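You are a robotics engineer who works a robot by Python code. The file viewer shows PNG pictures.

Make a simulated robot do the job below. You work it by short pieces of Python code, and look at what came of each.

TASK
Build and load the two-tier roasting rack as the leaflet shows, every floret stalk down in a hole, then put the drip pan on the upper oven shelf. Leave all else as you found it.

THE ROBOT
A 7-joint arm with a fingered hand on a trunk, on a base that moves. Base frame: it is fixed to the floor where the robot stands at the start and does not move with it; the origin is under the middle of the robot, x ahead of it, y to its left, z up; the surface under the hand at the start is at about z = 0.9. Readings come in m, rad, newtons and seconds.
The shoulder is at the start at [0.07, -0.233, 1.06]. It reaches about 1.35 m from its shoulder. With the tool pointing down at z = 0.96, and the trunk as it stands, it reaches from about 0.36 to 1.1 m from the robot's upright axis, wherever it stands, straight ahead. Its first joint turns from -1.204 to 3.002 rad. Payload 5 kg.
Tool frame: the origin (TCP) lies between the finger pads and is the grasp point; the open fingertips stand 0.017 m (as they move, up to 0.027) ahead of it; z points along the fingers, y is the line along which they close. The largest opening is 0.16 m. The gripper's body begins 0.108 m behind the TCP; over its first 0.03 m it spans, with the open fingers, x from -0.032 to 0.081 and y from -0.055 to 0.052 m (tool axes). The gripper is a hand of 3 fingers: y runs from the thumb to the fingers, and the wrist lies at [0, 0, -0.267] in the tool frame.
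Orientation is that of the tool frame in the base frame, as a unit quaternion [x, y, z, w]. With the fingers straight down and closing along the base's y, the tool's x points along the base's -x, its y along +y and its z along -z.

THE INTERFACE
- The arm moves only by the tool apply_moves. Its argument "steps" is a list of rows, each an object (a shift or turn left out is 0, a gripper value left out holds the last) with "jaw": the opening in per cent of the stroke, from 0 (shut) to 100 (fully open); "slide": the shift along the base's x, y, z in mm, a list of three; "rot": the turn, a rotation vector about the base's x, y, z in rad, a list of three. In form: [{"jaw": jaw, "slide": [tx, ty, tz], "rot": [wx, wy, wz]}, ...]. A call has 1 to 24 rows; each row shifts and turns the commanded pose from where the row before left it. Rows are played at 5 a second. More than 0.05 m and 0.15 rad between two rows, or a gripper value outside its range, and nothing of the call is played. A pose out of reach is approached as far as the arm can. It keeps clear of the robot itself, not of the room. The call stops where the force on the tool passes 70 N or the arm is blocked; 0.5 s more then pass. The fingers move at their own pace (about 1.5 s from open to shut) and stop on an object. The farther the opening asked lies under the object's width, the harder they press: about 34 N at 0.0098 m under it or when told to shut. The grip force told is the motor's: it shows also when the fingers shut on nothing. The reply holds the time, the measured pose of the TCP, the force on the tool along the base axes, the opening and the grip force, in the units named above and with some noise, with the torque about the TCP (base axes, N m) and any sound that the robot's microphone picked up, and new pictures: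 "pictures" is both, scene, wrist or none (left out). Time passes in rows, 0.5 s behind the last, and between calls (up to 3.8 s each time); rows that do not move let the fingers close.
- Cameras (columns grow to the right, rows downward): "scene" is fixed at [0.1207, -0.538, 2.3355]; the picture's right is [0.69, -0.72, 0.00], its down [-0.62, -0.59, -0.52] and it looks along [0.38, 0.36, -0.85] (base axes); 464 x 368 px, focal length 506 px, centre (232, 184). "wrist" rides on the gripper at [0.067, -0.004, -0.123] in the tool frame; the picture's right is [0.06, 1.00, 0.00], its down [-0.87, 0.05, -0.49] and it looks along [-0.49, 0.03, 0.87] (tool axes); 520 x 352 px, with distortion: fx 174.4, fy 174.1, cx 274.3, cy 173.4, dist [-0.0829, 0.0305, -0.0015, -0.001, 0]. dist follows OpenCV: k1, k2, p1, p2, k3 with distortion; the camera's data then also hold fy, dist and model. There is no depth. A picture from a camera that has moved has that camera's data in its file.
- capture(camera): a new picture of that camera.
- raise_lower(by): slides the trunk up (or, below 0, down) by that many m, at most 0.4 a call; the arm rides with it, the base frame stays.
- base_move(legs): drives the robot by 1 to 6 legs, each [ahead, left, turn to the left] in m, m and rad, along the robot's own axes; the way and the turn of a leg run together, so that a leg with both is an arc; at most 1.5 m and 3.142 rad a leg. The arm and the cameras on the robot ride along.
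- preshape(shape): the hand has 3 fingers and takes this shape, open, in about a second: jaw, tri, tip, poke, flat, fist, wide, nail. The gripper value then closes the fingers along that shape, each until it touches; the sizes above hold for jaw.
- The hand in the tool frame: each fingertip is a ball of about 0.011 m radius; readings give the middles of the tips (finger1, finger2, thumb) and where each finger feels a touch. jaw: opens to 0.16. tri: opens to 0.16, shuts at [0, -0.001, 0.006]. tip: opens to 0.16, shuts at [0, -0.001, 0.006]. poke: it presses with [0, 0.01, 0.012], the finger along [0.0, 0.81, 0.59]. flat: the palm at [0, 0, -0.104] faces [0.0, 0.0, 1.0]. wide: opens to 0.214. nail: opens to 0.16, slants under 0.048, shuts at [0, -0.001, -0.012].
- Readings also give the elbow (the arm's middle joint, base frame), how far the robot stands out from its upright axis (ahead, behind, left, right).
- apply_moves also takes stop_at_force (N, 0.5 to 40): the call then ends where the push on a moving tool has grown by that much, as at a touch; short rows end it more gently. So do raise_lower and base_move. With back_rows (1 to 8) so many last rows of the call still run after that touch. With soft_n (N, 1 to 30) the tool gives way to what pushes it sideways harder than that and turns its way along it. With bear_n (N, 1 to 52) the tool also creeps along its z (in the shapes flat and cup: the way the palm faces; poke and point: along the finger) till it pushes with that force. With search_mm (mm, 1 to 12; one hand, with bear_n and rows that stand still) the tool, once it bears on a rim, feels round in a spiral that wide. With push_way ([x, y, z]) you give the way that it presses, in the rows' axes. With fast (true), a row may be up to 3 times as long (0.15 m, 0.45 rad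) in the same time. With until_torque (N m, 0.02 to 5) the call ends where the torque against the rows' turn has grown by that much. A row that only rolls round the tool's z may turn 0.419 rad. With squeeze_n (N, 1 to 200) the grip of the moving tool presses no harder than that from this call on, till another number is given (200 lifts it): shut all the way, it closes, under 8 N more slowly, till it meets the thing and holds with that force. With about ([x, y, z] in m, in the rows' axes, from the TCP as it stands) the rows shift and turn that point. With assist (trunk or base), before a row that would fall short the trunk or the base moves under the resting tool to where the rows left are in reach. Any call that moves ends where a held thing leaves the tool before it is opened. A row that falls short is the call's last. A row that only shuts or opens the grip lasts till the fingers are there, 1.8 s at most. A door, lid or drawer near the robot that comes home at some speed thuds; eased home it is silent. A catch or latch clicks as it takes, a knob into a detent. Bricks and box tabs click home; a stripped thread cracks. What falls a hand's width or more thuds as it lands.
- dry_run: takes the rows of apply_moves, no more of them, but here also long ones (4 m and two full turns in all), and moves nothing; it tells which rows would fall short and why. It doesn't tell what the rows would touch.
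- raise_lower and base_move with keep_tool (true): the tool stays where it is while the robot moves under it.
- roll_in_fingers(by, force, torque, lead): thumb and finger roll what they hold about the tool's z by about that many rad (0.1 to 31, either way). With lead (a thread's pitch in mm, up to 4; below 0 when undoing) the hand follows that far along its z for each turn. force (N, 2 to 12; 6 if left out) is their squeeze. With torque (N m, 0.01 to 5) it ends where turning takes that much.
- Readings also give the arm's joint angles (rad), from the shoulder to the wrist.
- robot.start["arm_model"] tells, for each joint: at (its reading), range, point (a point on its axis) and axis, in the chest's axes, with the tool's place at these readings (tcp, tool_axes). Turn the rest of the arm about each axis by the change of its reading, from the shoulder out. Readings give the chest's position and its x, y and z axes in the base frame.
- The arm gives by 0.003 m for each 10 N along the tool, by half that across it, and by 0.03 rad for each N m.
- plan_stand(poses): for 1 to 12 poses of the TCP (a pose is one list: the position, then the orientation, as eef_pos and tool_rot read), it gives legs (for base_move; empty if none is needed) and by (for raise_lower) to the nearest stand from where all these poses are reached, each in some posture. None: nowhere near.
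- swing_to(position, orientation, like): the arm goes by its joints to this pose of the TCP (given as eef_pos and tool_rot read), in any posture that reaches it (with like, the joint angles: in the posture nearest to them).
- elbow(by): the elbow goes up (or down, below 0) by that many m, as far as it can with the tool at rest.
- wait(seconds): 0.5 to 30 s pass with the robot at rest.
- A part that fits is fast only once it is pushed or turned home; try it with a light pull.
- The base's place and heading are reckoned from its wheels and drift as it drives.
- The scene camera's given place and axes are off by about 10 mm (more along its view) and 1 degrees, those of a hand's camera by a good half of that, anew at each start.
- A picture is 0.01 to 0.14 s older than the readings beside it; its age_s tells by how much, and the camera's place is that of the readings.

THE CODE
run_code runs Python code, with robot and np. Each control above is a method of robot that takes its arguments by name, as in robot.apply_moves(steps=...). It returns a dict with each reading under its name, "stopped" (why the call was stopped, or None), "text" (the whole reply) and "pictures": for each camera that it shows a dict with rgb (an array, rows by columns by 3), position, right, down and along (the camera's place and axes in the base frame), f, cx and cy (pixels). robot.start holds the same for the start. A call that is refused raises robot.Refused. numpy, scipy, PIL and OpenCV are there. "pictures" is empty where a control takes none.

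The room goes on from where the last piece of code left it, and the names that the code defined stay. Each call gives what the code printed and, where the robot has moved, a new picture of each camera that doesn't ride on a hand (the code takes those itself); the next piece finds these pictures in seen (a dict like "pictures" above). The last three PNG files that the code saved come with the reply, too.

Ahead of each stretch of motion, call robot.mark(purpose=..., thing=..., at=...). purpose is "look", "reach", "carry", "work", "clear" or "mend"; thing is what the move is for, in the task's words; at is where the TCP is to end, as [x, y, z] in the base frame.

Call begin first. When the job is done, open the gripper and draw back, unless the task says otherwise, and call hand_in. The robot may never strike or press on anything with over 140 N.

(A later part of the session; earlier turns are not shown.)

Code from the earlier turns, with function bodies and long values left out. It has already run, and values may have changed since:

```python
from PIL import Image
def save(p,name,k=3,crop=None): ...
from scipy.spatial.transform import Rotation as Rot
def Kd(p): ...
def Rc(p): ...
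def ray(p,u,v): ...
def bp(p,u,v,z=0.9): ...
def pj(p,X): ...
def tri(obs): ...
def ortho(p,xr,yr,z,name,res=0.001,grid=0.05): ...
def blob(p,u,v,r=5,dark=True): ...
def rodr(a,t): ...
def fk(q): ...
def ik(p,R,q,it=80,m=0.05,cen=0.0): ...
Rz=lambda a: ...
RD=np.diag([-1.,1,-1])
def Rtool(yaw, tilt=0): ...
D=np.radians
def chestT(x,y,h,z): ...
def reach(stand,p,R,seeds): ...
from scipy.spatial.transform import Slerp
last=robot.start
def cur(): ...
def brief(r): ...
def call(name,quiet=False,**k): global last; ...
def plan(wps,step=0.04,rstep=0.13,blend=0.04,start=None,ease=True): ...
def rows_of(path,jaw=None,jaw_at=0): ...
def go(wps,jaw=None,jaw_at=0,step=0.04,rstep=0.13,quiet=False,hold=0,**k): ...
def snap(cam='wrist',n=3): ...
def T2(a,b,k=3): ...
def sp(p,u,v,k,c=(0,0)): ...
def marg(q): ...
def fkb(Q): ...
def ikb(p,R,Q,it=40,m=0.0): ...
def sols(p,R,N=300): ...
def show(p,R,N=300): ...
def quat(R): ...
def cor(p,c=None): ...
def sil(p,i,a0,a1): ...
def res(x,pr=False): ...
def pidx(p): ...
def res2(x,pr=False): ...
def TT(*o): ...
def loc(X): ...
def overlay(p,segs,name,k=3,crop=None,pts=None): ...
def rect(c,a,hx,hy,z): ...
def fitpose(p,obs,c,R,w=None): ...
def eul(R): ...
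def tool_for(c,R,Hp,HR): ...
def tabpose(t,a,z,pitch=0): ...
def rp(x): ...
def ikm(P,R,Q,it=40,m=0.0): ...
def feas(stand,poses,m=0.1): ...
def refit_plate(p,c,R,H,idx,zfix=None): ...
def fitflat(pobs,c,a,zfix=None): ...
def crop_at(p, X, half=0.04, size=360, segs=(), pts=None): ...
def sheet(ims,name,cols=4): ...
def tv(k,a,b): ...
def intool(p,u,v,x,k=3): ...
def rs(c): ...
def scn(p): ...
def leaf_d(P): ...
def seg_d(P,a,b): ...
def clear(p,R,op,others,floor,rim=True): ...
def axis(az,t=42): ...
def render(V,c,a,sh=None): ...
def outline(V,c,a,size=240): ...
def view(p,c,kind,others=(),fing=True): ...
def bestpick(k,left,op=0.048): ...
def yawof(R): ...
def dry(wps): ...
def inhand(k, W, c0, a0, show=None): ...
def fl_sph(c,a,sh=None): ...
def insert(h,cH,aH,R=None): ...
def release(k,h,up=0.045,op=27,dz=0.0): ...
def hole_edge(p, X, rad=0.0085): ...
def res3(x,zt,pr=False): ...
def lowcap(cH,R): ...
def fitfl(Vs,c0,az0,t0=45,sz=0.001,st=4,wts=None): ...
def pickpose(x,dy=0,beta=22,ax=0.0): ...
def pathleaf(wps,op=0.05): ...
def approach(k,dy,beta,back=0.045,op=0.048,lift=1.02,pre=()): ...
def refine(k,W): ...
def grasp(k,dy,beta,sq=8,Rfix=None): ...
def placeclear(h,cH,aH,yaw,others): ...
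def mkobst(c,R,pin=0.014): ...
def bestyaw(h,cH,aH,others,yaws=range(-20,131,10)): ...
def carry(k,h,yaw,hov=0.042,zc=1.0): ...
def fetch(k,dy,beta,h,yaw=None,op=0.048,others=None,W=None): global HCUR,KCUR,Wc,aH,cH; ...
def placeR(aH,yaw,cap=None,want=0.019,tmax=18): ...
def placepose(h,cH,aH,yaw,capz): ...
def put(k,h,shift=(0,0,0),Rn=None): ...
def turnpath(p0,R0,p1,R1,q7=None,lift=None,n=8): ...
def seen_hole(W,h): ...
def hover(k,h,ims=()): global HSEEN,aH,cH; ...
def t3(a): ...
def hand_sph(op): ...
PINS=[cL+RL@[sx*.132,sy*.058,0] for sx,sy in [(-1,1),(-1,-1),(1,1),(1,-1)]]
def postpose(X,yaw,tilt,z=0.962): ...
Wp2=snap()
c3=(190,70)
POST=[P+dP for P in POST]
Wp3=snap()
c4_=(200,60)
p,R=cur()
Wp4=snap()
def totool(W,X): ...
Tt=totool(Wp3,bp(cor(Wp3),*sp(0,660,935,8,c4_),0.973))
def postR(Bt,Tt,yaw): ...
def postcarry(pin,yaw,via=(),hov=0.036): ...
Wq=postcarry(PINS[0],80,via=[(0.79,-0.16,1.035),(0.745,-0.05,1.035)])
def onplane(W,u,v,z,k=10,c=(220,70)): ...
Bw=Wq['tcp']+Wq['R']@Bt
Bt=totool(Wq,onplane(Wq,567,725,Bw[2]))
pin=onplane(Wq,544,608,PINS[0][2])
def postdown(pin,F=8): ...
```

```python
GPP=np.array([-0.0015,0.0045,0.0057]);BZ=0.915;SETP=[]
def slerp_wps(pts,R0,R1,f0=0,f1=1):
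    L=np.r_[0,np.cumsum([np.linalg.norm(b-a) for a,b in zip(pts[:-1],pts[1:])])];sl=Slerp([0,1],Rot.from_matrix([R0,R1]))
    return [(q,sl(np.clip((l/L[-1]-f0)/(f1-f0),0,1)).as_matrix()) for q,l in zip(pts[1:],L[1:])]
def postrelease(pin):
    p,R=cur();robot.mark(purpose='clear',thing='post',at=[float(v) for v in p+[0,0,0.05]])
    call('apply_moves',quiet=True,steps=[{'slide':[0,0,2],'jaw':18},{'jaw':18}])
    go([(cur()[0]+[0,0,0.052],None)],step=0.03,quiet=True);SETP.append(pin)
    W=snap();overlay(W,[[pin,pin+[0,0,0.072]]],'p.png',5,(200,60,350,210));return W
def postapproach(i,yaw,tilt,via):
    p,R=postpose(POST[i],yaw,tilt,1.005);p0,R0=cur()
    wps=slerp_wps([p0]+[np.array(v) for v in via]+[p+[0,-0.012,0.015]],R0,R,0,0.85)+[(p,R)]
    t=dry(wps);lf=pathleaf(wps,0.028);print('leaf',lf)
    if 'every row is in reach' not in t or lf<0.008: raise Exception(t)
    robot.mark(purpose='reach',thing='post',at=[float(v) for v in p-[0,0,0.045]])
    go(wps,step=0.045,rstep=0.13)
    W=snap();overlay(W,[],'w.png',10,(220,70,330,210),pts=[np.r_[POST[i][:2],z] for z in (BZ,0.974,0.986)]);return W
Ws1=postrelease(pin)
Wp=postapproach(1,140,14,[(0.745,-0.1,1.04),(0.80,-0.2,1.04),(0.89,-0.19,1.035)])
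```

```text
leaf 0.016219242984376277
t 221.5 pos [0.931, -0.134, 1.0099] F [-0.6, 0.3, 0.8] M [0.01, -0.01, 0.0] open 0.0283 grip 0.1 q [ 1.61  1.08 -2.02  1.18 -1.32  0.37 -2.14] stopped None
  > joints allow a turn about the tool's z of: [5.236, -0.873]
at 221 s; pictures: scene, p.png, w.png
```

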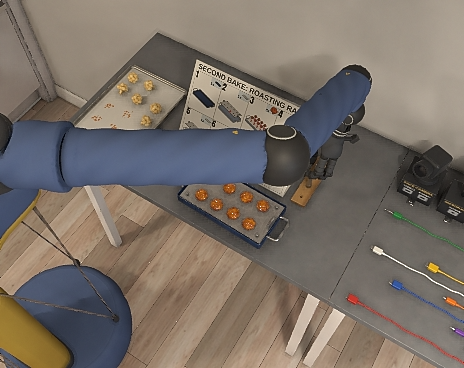

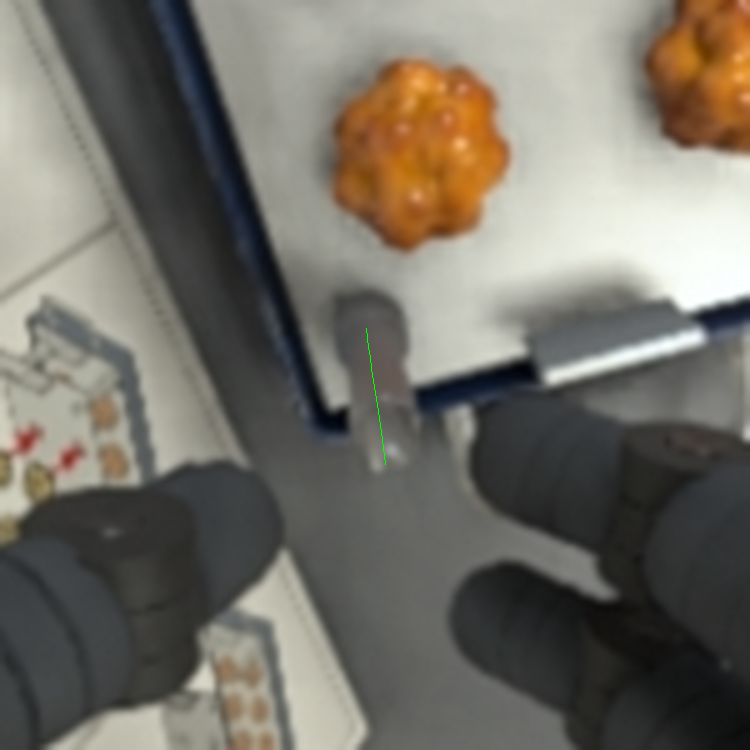

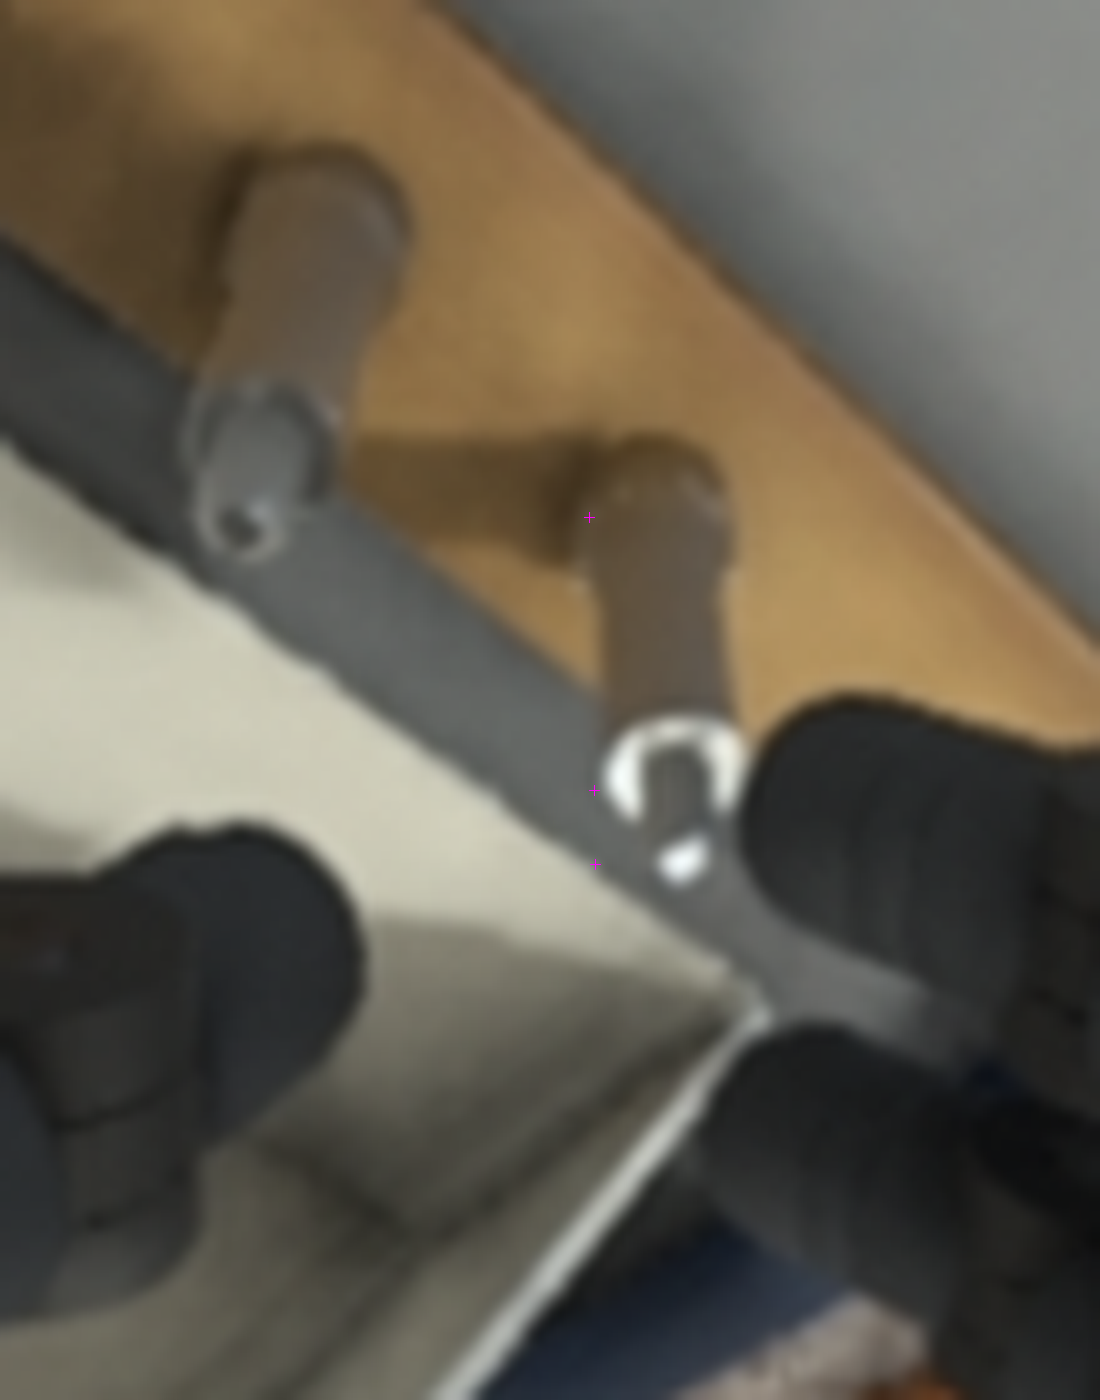

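```python
for u,v,z in [(678,782,0.975),(655,508,BZ),(263,452,0.975),(325,228,BZ)]: print(onplane(Wp,u,v,z))
def setpost(i,W,top,base):
    X=(onplane(W,*top,0.975)*0.6+onplane(W,*base,BZ)*0.4);POST[i]=np.r_[X[:2],0.987];return POST[i]
setpost(1,Wp,(678,782),(655,508));setpost(2,Wp,(263,452),(325,228));POST[3]=2*POST[2]-POST[1];print(POST)
def postgrasp(i,yaw,tilt):
    global Bt,Tt,Wg
    p,R=postpose(POST[i],yaw,tilt,0.961)
    S=hand_sph(0.028);P=p+S[:,:3]@R.T;print('nb',[round((seg_d(P,X,X-[0,0,0.08])-S[:,3]).min()-0.005,3) for X in POST[i+1:]],'leaf',(leaf_d(P)-S[:,3]).min())
    go([(p+[0,0,0.037],R),(p,R)],step=0.016,quiet=True)
    e=p-cur()[0];print('err',e,last['wrist_force'])
    r=call('apply_moves',steps=[{'slide':[float(v) for v in e*1000]}]+[{'jaw':0}]*4,squeeze_n=12);print(r['fingertips'])
    Wg=snap();Bt=totool(Wg,np.r_[POST[i][:2],BZ]);Tt=totool(Wg,np.r_[POST[i][:2],0.975])
    overlay(Wg,[],'g.png',10,(220,70,330,210),pts=[np.r_[POST[i][:2],z] for z in (BZ,0.975,0.987)])
postgrasp(1,140,14)
```

```text
[ 0.9207 -0.1427  0.975 ]
[ 0.9203 -0.1423  0.915 ]
[ 0.9703 -0.1332  0.975 ]
[ 0.9704 -0.1319  0.915 ]
[array([ 0.8692, -0.1531,  0.9874]), array([ 0.9206, -0.1426,  0.987 ]), array([ 0.9703, -0.1327,  0.987 ]), array([ 1.0201, -0.1228,  0.987 ])]
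nb [np.float64(0.006), np.float64(0.039)] leaf 0.024978964166739302
err [0.0008 0.0001 0.0014] [-0.7, -0.5, -0.8]
t 225.1 pos [0.9251, -0.1398, 0.9657] F [0.8, -0.3, 0.5] M [0.02, -0.03, 0.0] open 0.0016 grip 5.1 q [ 1.56  1.07 -2.02  1.16 -1.27  0.37 -2.14] stopped None
  > mean force: [0.05, 0.21, 0.1]
  > touch: [-, [-0.0075, 0.0095, 0.0051], [-0.0013, -0.0009, 0.0048]]
  > joints allow a turn about the tool's z of: [5.236, -1.047]
[[0.015, 0.0061, 0.0041], [-0.0147, 0.0147, 0.0068], [0.0001, -0.0107, 0.0034]]
at 225 s; pictures: scene, g.png
```

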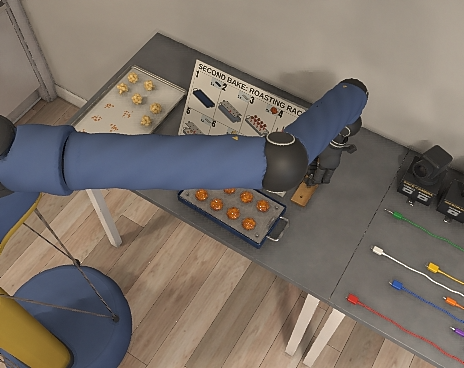

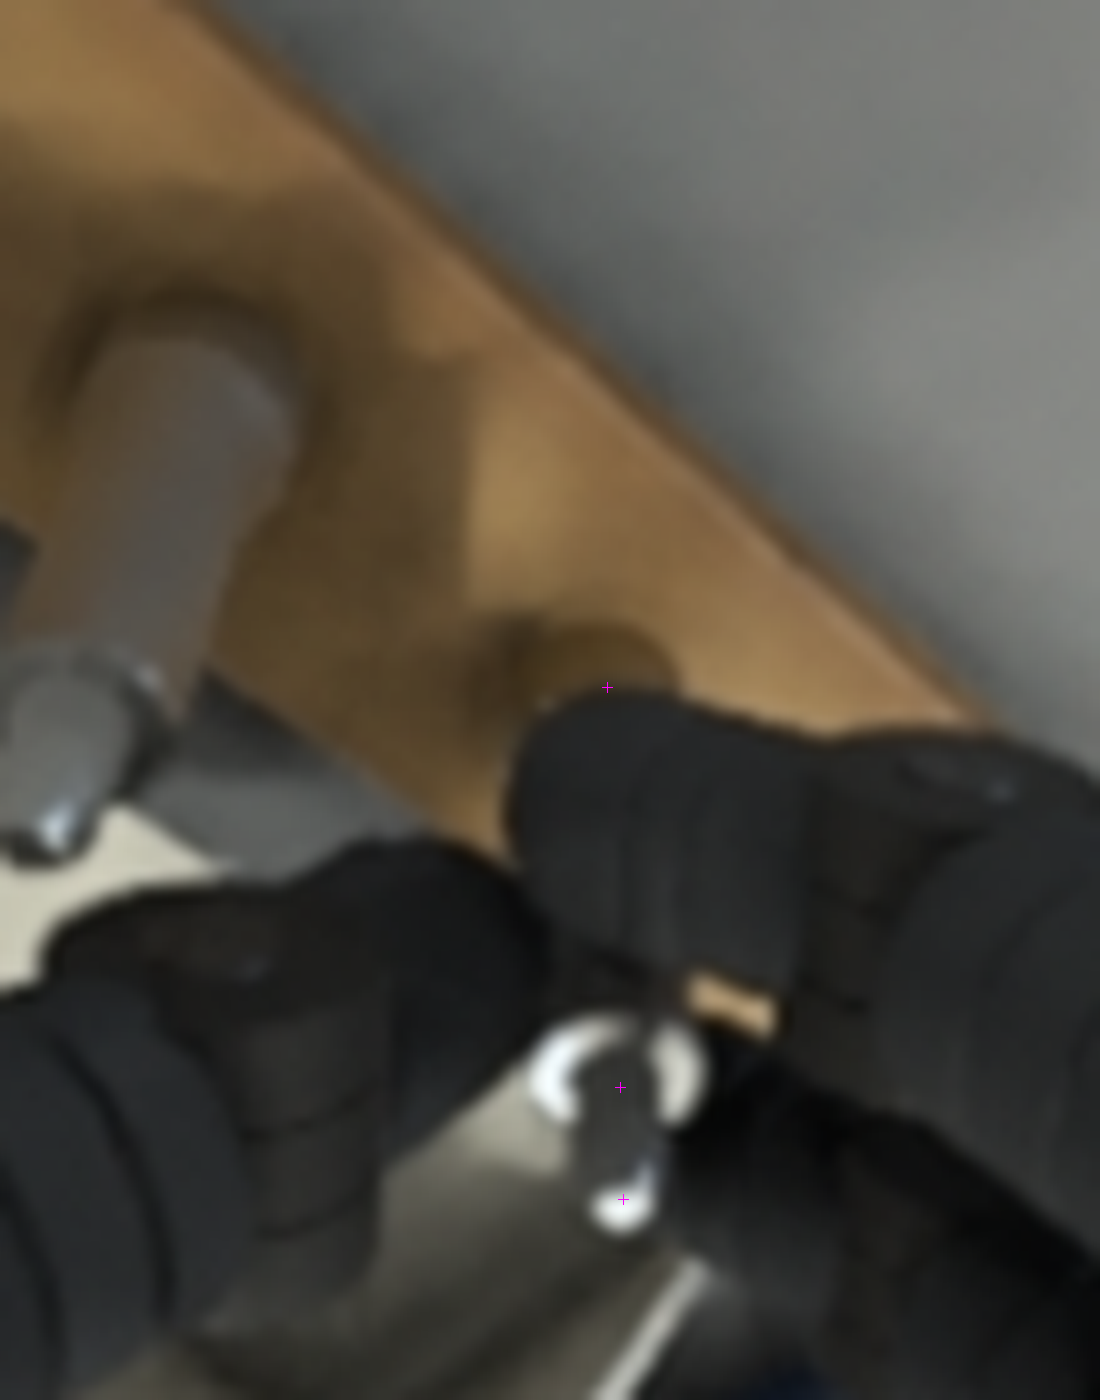

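```python
def postlift_carry(pin,yaw,via):
    global Wq
    p,R=cur();robot.mark(purpose='carry',thing='post',at=[float(v) for v in pin+[0,0,0.05]])
    call('apply_moves',quiet=True,steps=[{'jaw':0},{'slide':[0,0,4]},{'slide':[0,0,8]},{'slide':[0,0,12]},{'slide':[0,-2,16]},{'slide':[0,-5,14]}])
    Wq=postcarry(pin,yaw,via)
postlift_carry(PINS[2],120,[(0.87,-0.175,1.03),(0.82,-0.16,1.035)])
```

```text
leaf 0.027894334665794045
t 229.2 pos [0.7824, -0.1297, 1.018] F [0.2, 0.6, -0.5] M [-0.02, 0.01, 0.03] open 0.0011 grip 5.7 q [ 1.67  1.41 -1.99  1.66 -1.27  0.22 -1.63] stopped None
  > touch: [-, [-0.008, 0.0101, 0.0058], [-0.0009, -0.001, 0.0049]]
  > joints allow a turn about the tool's z of: [4.538, -1.396]
at 229 s; pictures: scene, w.png
```

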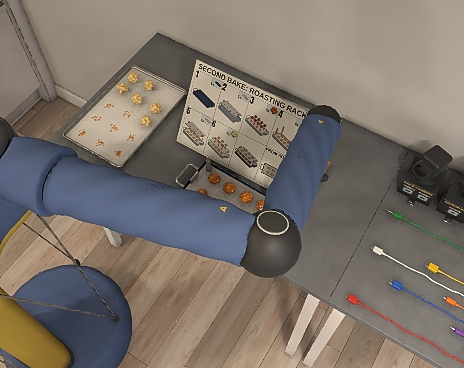

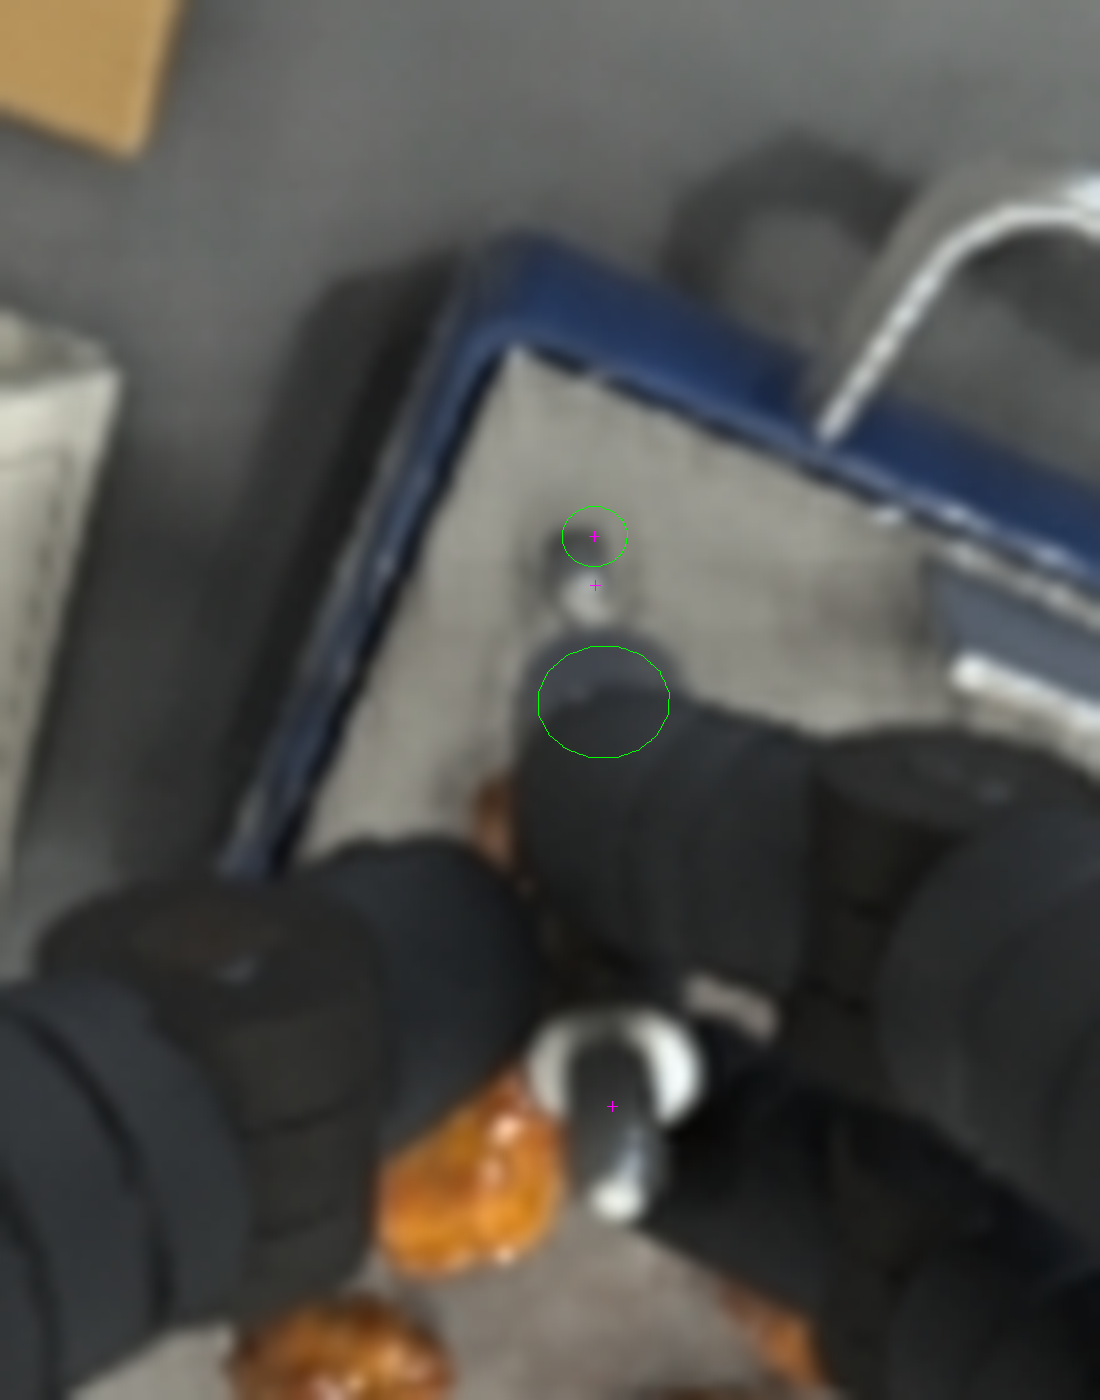

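```python
def aim(W,foot,pinuv,pin0):
    global Bt
    Bw=W['tcp']+W['R']@Bt;Bt=totool(W,onplane(W,*foot,Bw[2]));pin=onplane(W,*pinuv,pin0[2]);print('pin off',pin-pin0,'Bt',Bt);return pin
pin=aim(Wq,(601,700),(582,558),PINS[2]);Wr=postdown(pin)
```

```text
pin off [-0.0004  0.0032  0.    ] Bt [0.0105 0.0047 0.0496]
lateral [-0.0005 -0.0001]
t 232.9 pos [0.7822, -0.1269, 0.9833] F [-0.1, 0.6, -0.5] M [0.01, -0.02, 0.04] open 0.0 grip 9.6 q [ 1.56  1.38 -1.96  1.63 -1.2   0.21 -1.64] stopped stopped in row 8: the force on the tool changed by as much as was asked; the commanded pose now lies on the row's line, as far along as the tool got
  > touch: [[0.0064, 0.0085, 0.0035], [-0.0071, 0.0108, 0.0024], [0.0007, 0.0033, 0.0041]]
  > joints allow a turn about the tool's z of: [4.538, -1.396]
  > stopped in row 8: the force on the tool changed by as much as was asked; the commanded pose now lies on the row's line, as far along as the tool got
foot over plate [-0.0003 -0.0008  0.0021]
at 233 s; pictures: scene, w.png
```

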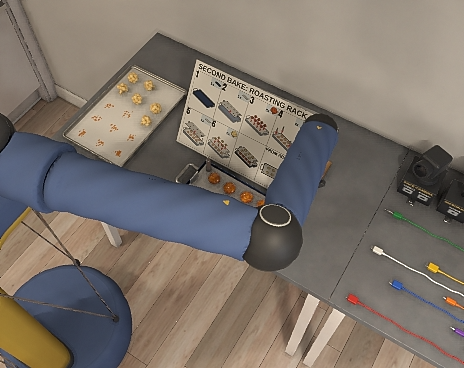

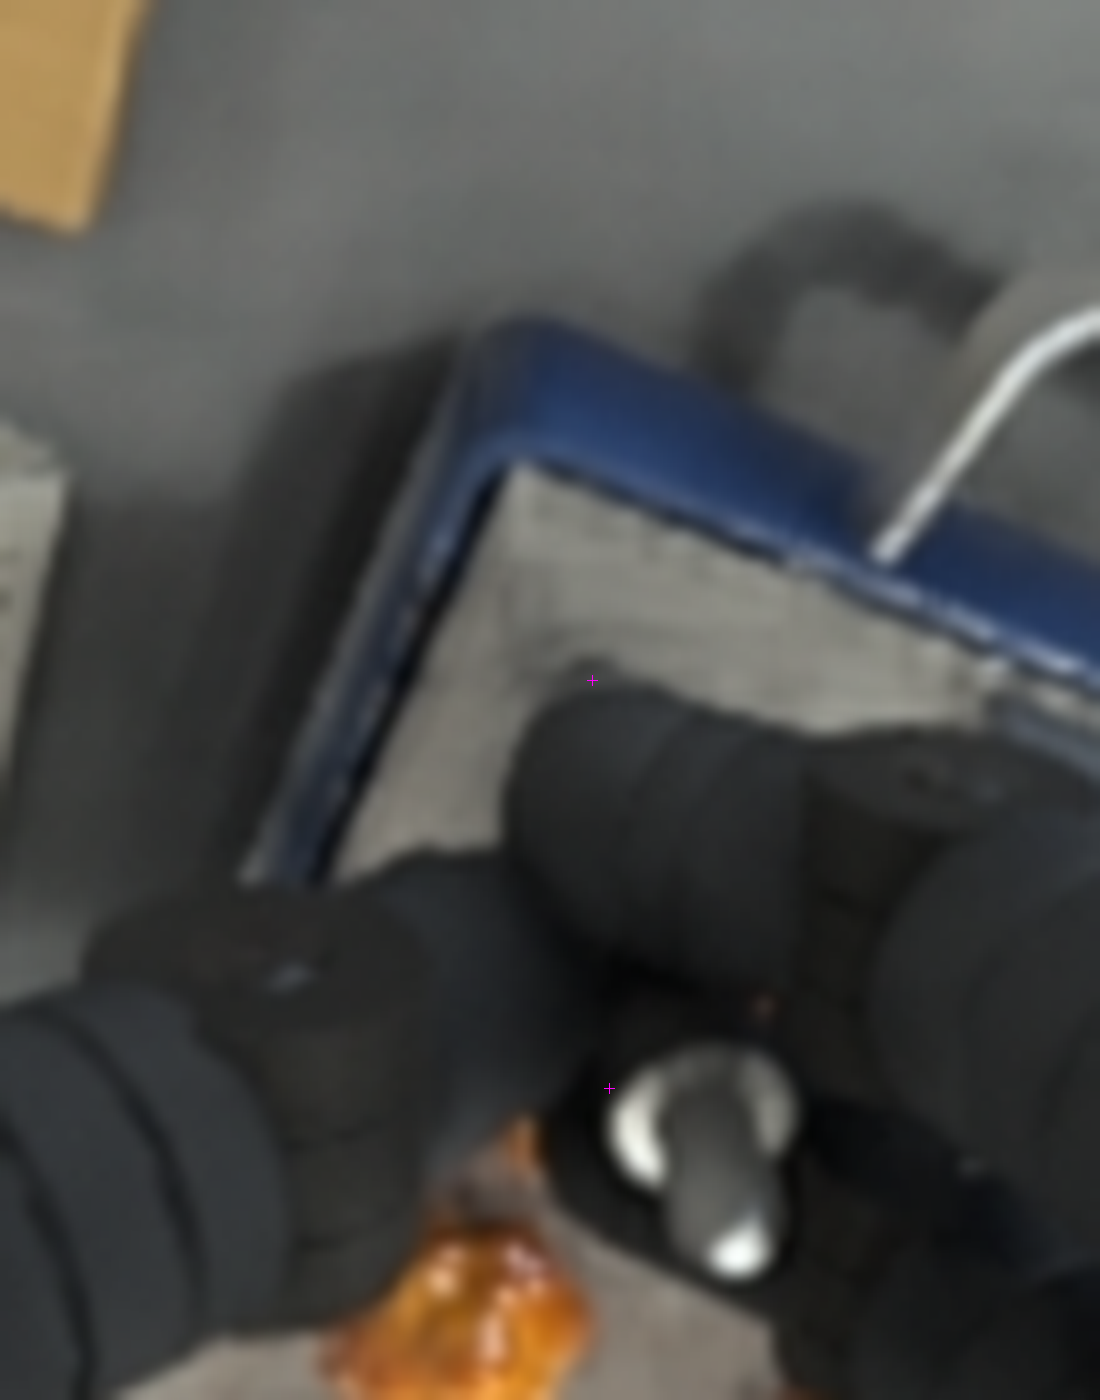

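```python
import re
def touches(r):
    l=[x for x in r['text'].split('\n') if x.startswith('touch')]
    return r.get('touch')
print(last['touch'],last['fingertips'])
W=snap(n=6)
for z in (0.999,1.002,1.005):
    T_=onplane(W,703,1118,z);tp=onplane(W,737,1250,z+0.0125);print(z,'top',T_,totool(W,T_),'tip-top',tp-T_,'dia',np.linalg.norm(onplane(W,610,1130,z)-onplane(W,797,1108,z)))
print('before',np.linalg.norm(onplane(Wg,530,1088,0.975)-onplane(Wg,708,1080,0.975)),onplane(Wg,621,1208,0.9875)-onplane(Wg,619,1085,0.975))
print('contact centre',W['tcp']+W['R']@[-0.0003,0.0098,0.0033],'pin',pin)
S=snap('scene',6)
a=overlay(W,[],None,8,(220,90,340,215));g=np.clip((a/255.)**0.55*255,0,255).astype('uint8')
Image.fromarray(g).save('w.png')
```

```text
[[0.0064, 0.0085, 0.0035], [-0.0071, 0.0108, 0.0024], [0.0007, 0.0033, 0.0041]] [[0.0152, 0.0057, 0.0038], [-0.0151, 0.0099, 0.0056], [-0.0001, -0.0063, 0.0027]]
0.999 top [ 0.773  -0.1343  0.999 ] [-0.0019  0.0118 -0.0156] tip-top [-0.0018 -0.0004  0.0125] dia 0.014331170281463409
1.002 top [ 0.775  -0.1367  1.002 ] [ 0.0004  0.0113 -0.0193] tip-top [-0.0014 -0.0008  0.0125] dia 0.013866326584402568
1.005 top [ 0.777  -0.1391  1.005 ] [ 0.0026  0.0107 -0.0229] tip-top [-0.001  -0.0011  0.0125] dia 0.013401482887341947
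before 0.01421043848882545 [-0.0005  0.0005  0.0125]
contact centre [ 0.7731 -0.1308  0.9802] pin [ 0.7773 -0.1272  0.9306]
at 233 s; pictures: w.png
```

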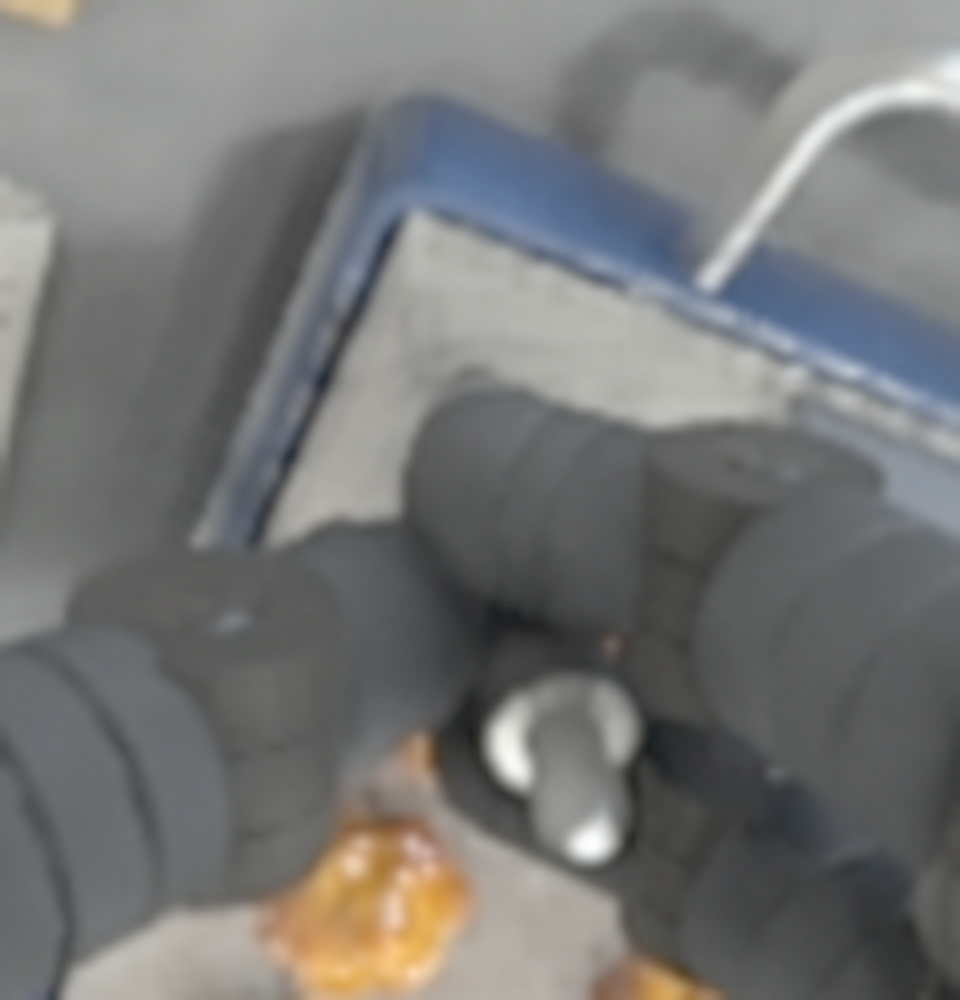

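```python
foot=np.array([pin[0],pin[1],0.940]);top=np.array([0.7735,-0.1343,1.000]);a=(top-foot)/np.linalg.norm(top-foot)
ax=np.cross(a,[0,0,1.]);Q=Rot.from_rotvec(ax/np.linalg.norm(ax)*np.arcsin(np.linalg.norm(ax))*0.92).as_matrix()
p,R=cur();p1=foot+Q@(p-foot);R1=Q@R
print(pathleaf([(p1,R1),(p1-[0,0,0.015],R1)],0.028),p1-p)
robot.mark(purpose='mend',thing='post',at=[float(v) for v in p1-[0,0,0.01]])
go([(p1,R1)],rstep=0.03,hold=2)
W1_=snap()
r=go([(cur()[0]-[0,0,0.013],None)],step=0.0025,stop_at_force=9)
W2_=snap();print(r['fingertips'])
g=np.hstack([overlay(w,[],None,7,(230,90,330,215),pts=[pin]) for w in (W1_,W2_)]);Image.fromarray(np.clip((g/255.)**0.6*255,0,255).astype('uint8')).save('w.png')
```

```text
0.030982206674341997 [ 0.0025  0.0046 -0.0006]
t 234.7 pos [0.7843, -0.1216, 0.9831] F [1.2, 0.2, 0.5] M [0.0, -0.04, -0.01] open 0.0 grip 8.6 q [ 1.57  1.31 -1.96  1.62 -1.28  0.15 -1.57] stopped None
  > mean force: [0.84, 0.11, 0.35]
  > touch: [[0.0069, 0.008, 0.0038], [-0.0063, 0.0116, 0.0018], [0.0014, 0.0025, 0.0048]]
  > joints allow a turn about the tool's z of: [4.538, -1.396]
t 236.6 pos [0.7858, -0.1205, 0.9719] F [2.2, 0.7, 5.3] M [-0.05, 0.01, -0.01] open 0.0 grip 12.1 q [ 1.55  1.31 -1.96  1.61 -1.26  0.14 -1.57] stopped None
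  > touch: [[0.0071, 0.0072, 0.0032], [-0.0071, 0.0128, 0.0005], [0.0009, 0.003, 0.004]]
  > joints allow a turn about the tool's z of: [4.538, -1.396]
  > heard: snap
[[0.015, 0.0052, 0.0038], [-0.0153, 0.0099, 0.0059], [-0.0001, -0.0063, 0.0027]]
at 237 s; pictures: scene, w.png
```

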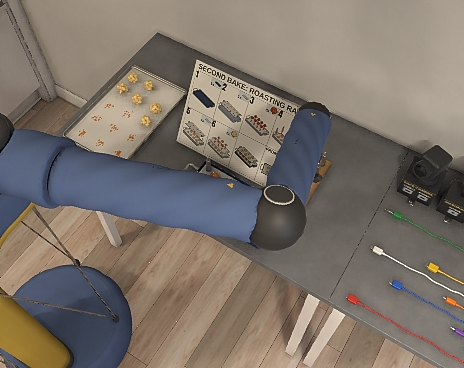

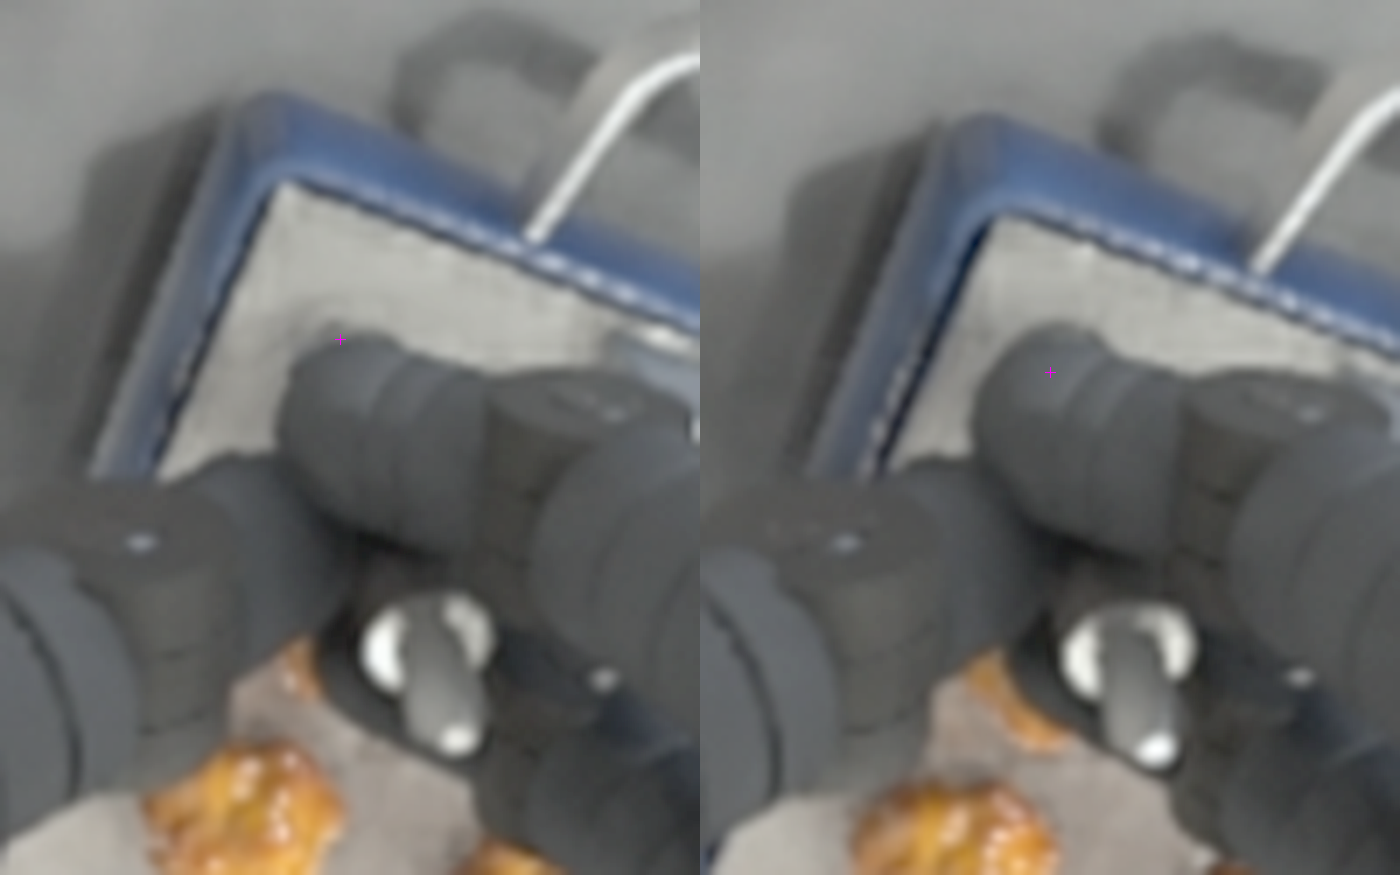

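```python
GPP=np.array([0.0045,0.002,0.0057])
Ws2=postrelease(pin)
Wp=postapproach(2,145,14,[(0.82,-0.17,1.04),(0.92,-0.18,1.035)])
```

```text
leaf 0.02720210201050826
t 240.9 pos [0.9689, -0.1291, 1.0109] F [0.4, -0.7, -5.7] M [-0.1, -0.67, -0.06] open 0.0291 grip 0.0 q [ 1.64  0.96 -2.14  1.04 -1.3   0.48 -2.26] stopped None
  > touch: [[0.0095, 0.0233, 0.0145], [-0.0085, 0.0282, 0.001], -]
  > joints allow a turn about the tool's z of: [5.236, -0.873]
at 241 s; pictures: scene, p.png, w.png
```

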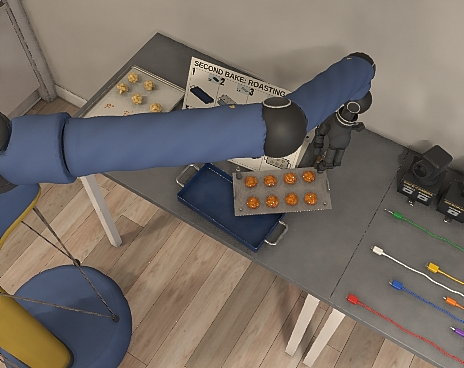

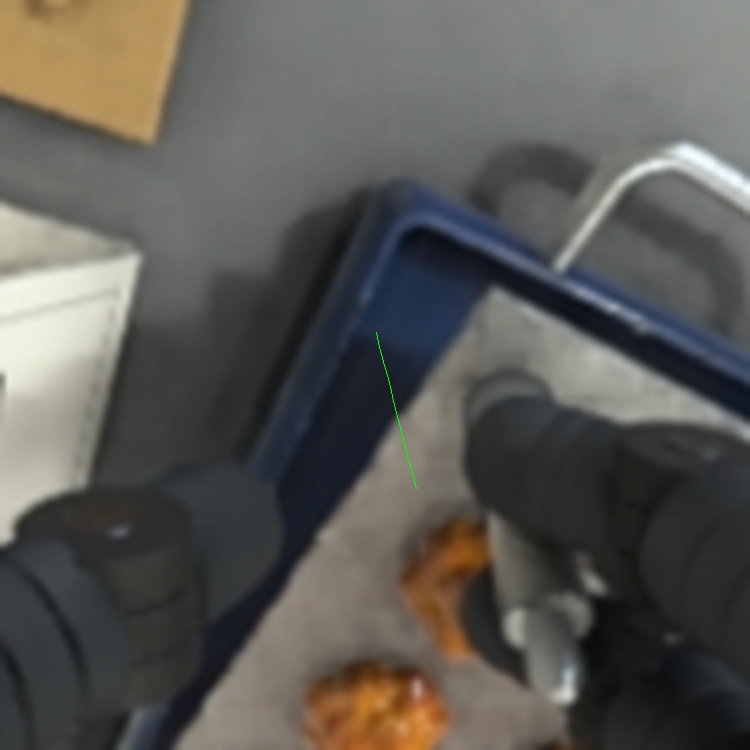

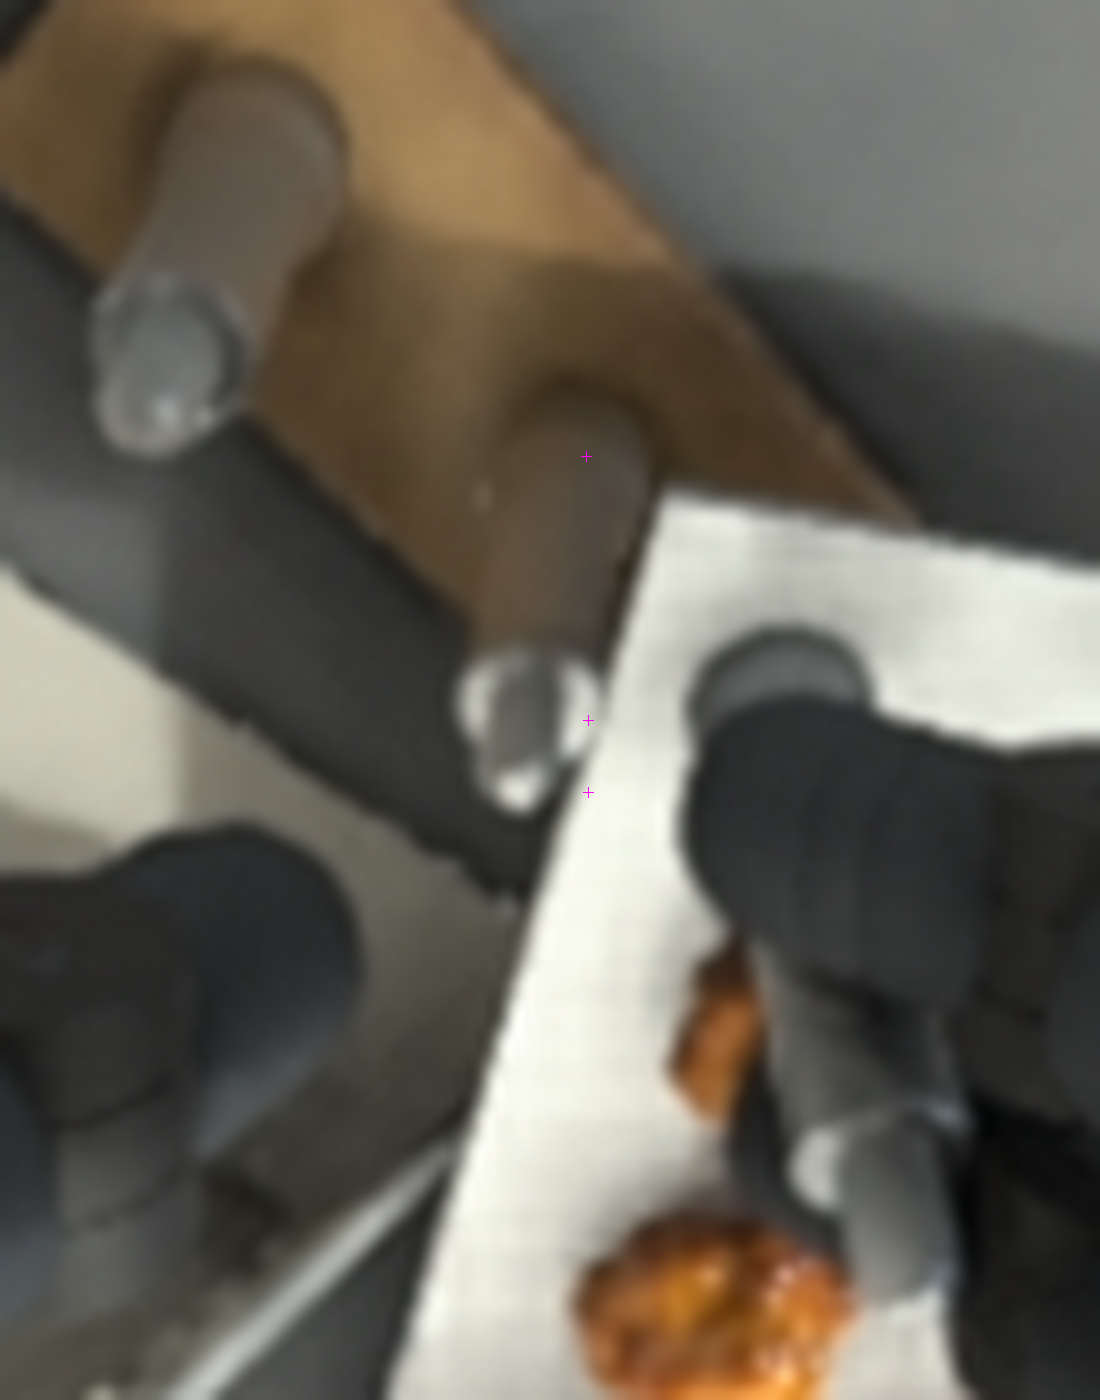

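```python
Wm=snap(n=5);Sm=snap('scene',6)
save(Wm,'w.png',3);save(Sm,'s.png',7,(165,50,365,260));save(Ws2,'w2.png',2)
print(last['text'])
```

```text
time_s: 240.9
eef_pos: [0.9689, -0.1291, 1.0109]
tool_rot: [0.947, -0.297, -0.117, -0.039]
wrist_force: [0.4, -0.7, -5.7]
moment: [-0.1, -0.67, -0.06]
opening: 0.0291
grip_force: 0.0
shape: tip
fingertips: [[0.015, 0.02, 0.0047], [-0.0144, 0.0272, 0.0072], [0.0005, -0.0275, 0.005]]
touch: [[0.0095, 0.0233, 0.0145], [-0.0085, 0.0282, 0.001], -]
joint angles: [1.641, 0.965, -2.138, 1.038, -1.297, 0.476, -2.258]
elbow: [0.6283, -0.1752, 1.5271]
joints allow a turn about the tool's z of: [5.236, -0.873]
trunk travel left (down, up): [-0.914, 0.026]
robot x, y, heading: [0.0781, 0.403, 0.209]
stands out: [0.872, 0.28, 0.28, 0.8]
chest position: [0.0892, 0.3929, 1.5235]
chest axes: [[0.9785, 0.206, -0.0045], [-0.2059, 0.9785, 0.0068], [0.0058, -0.0057, 1.0]]
at 241 s; pictures: w.png, s.png, w2.png
```

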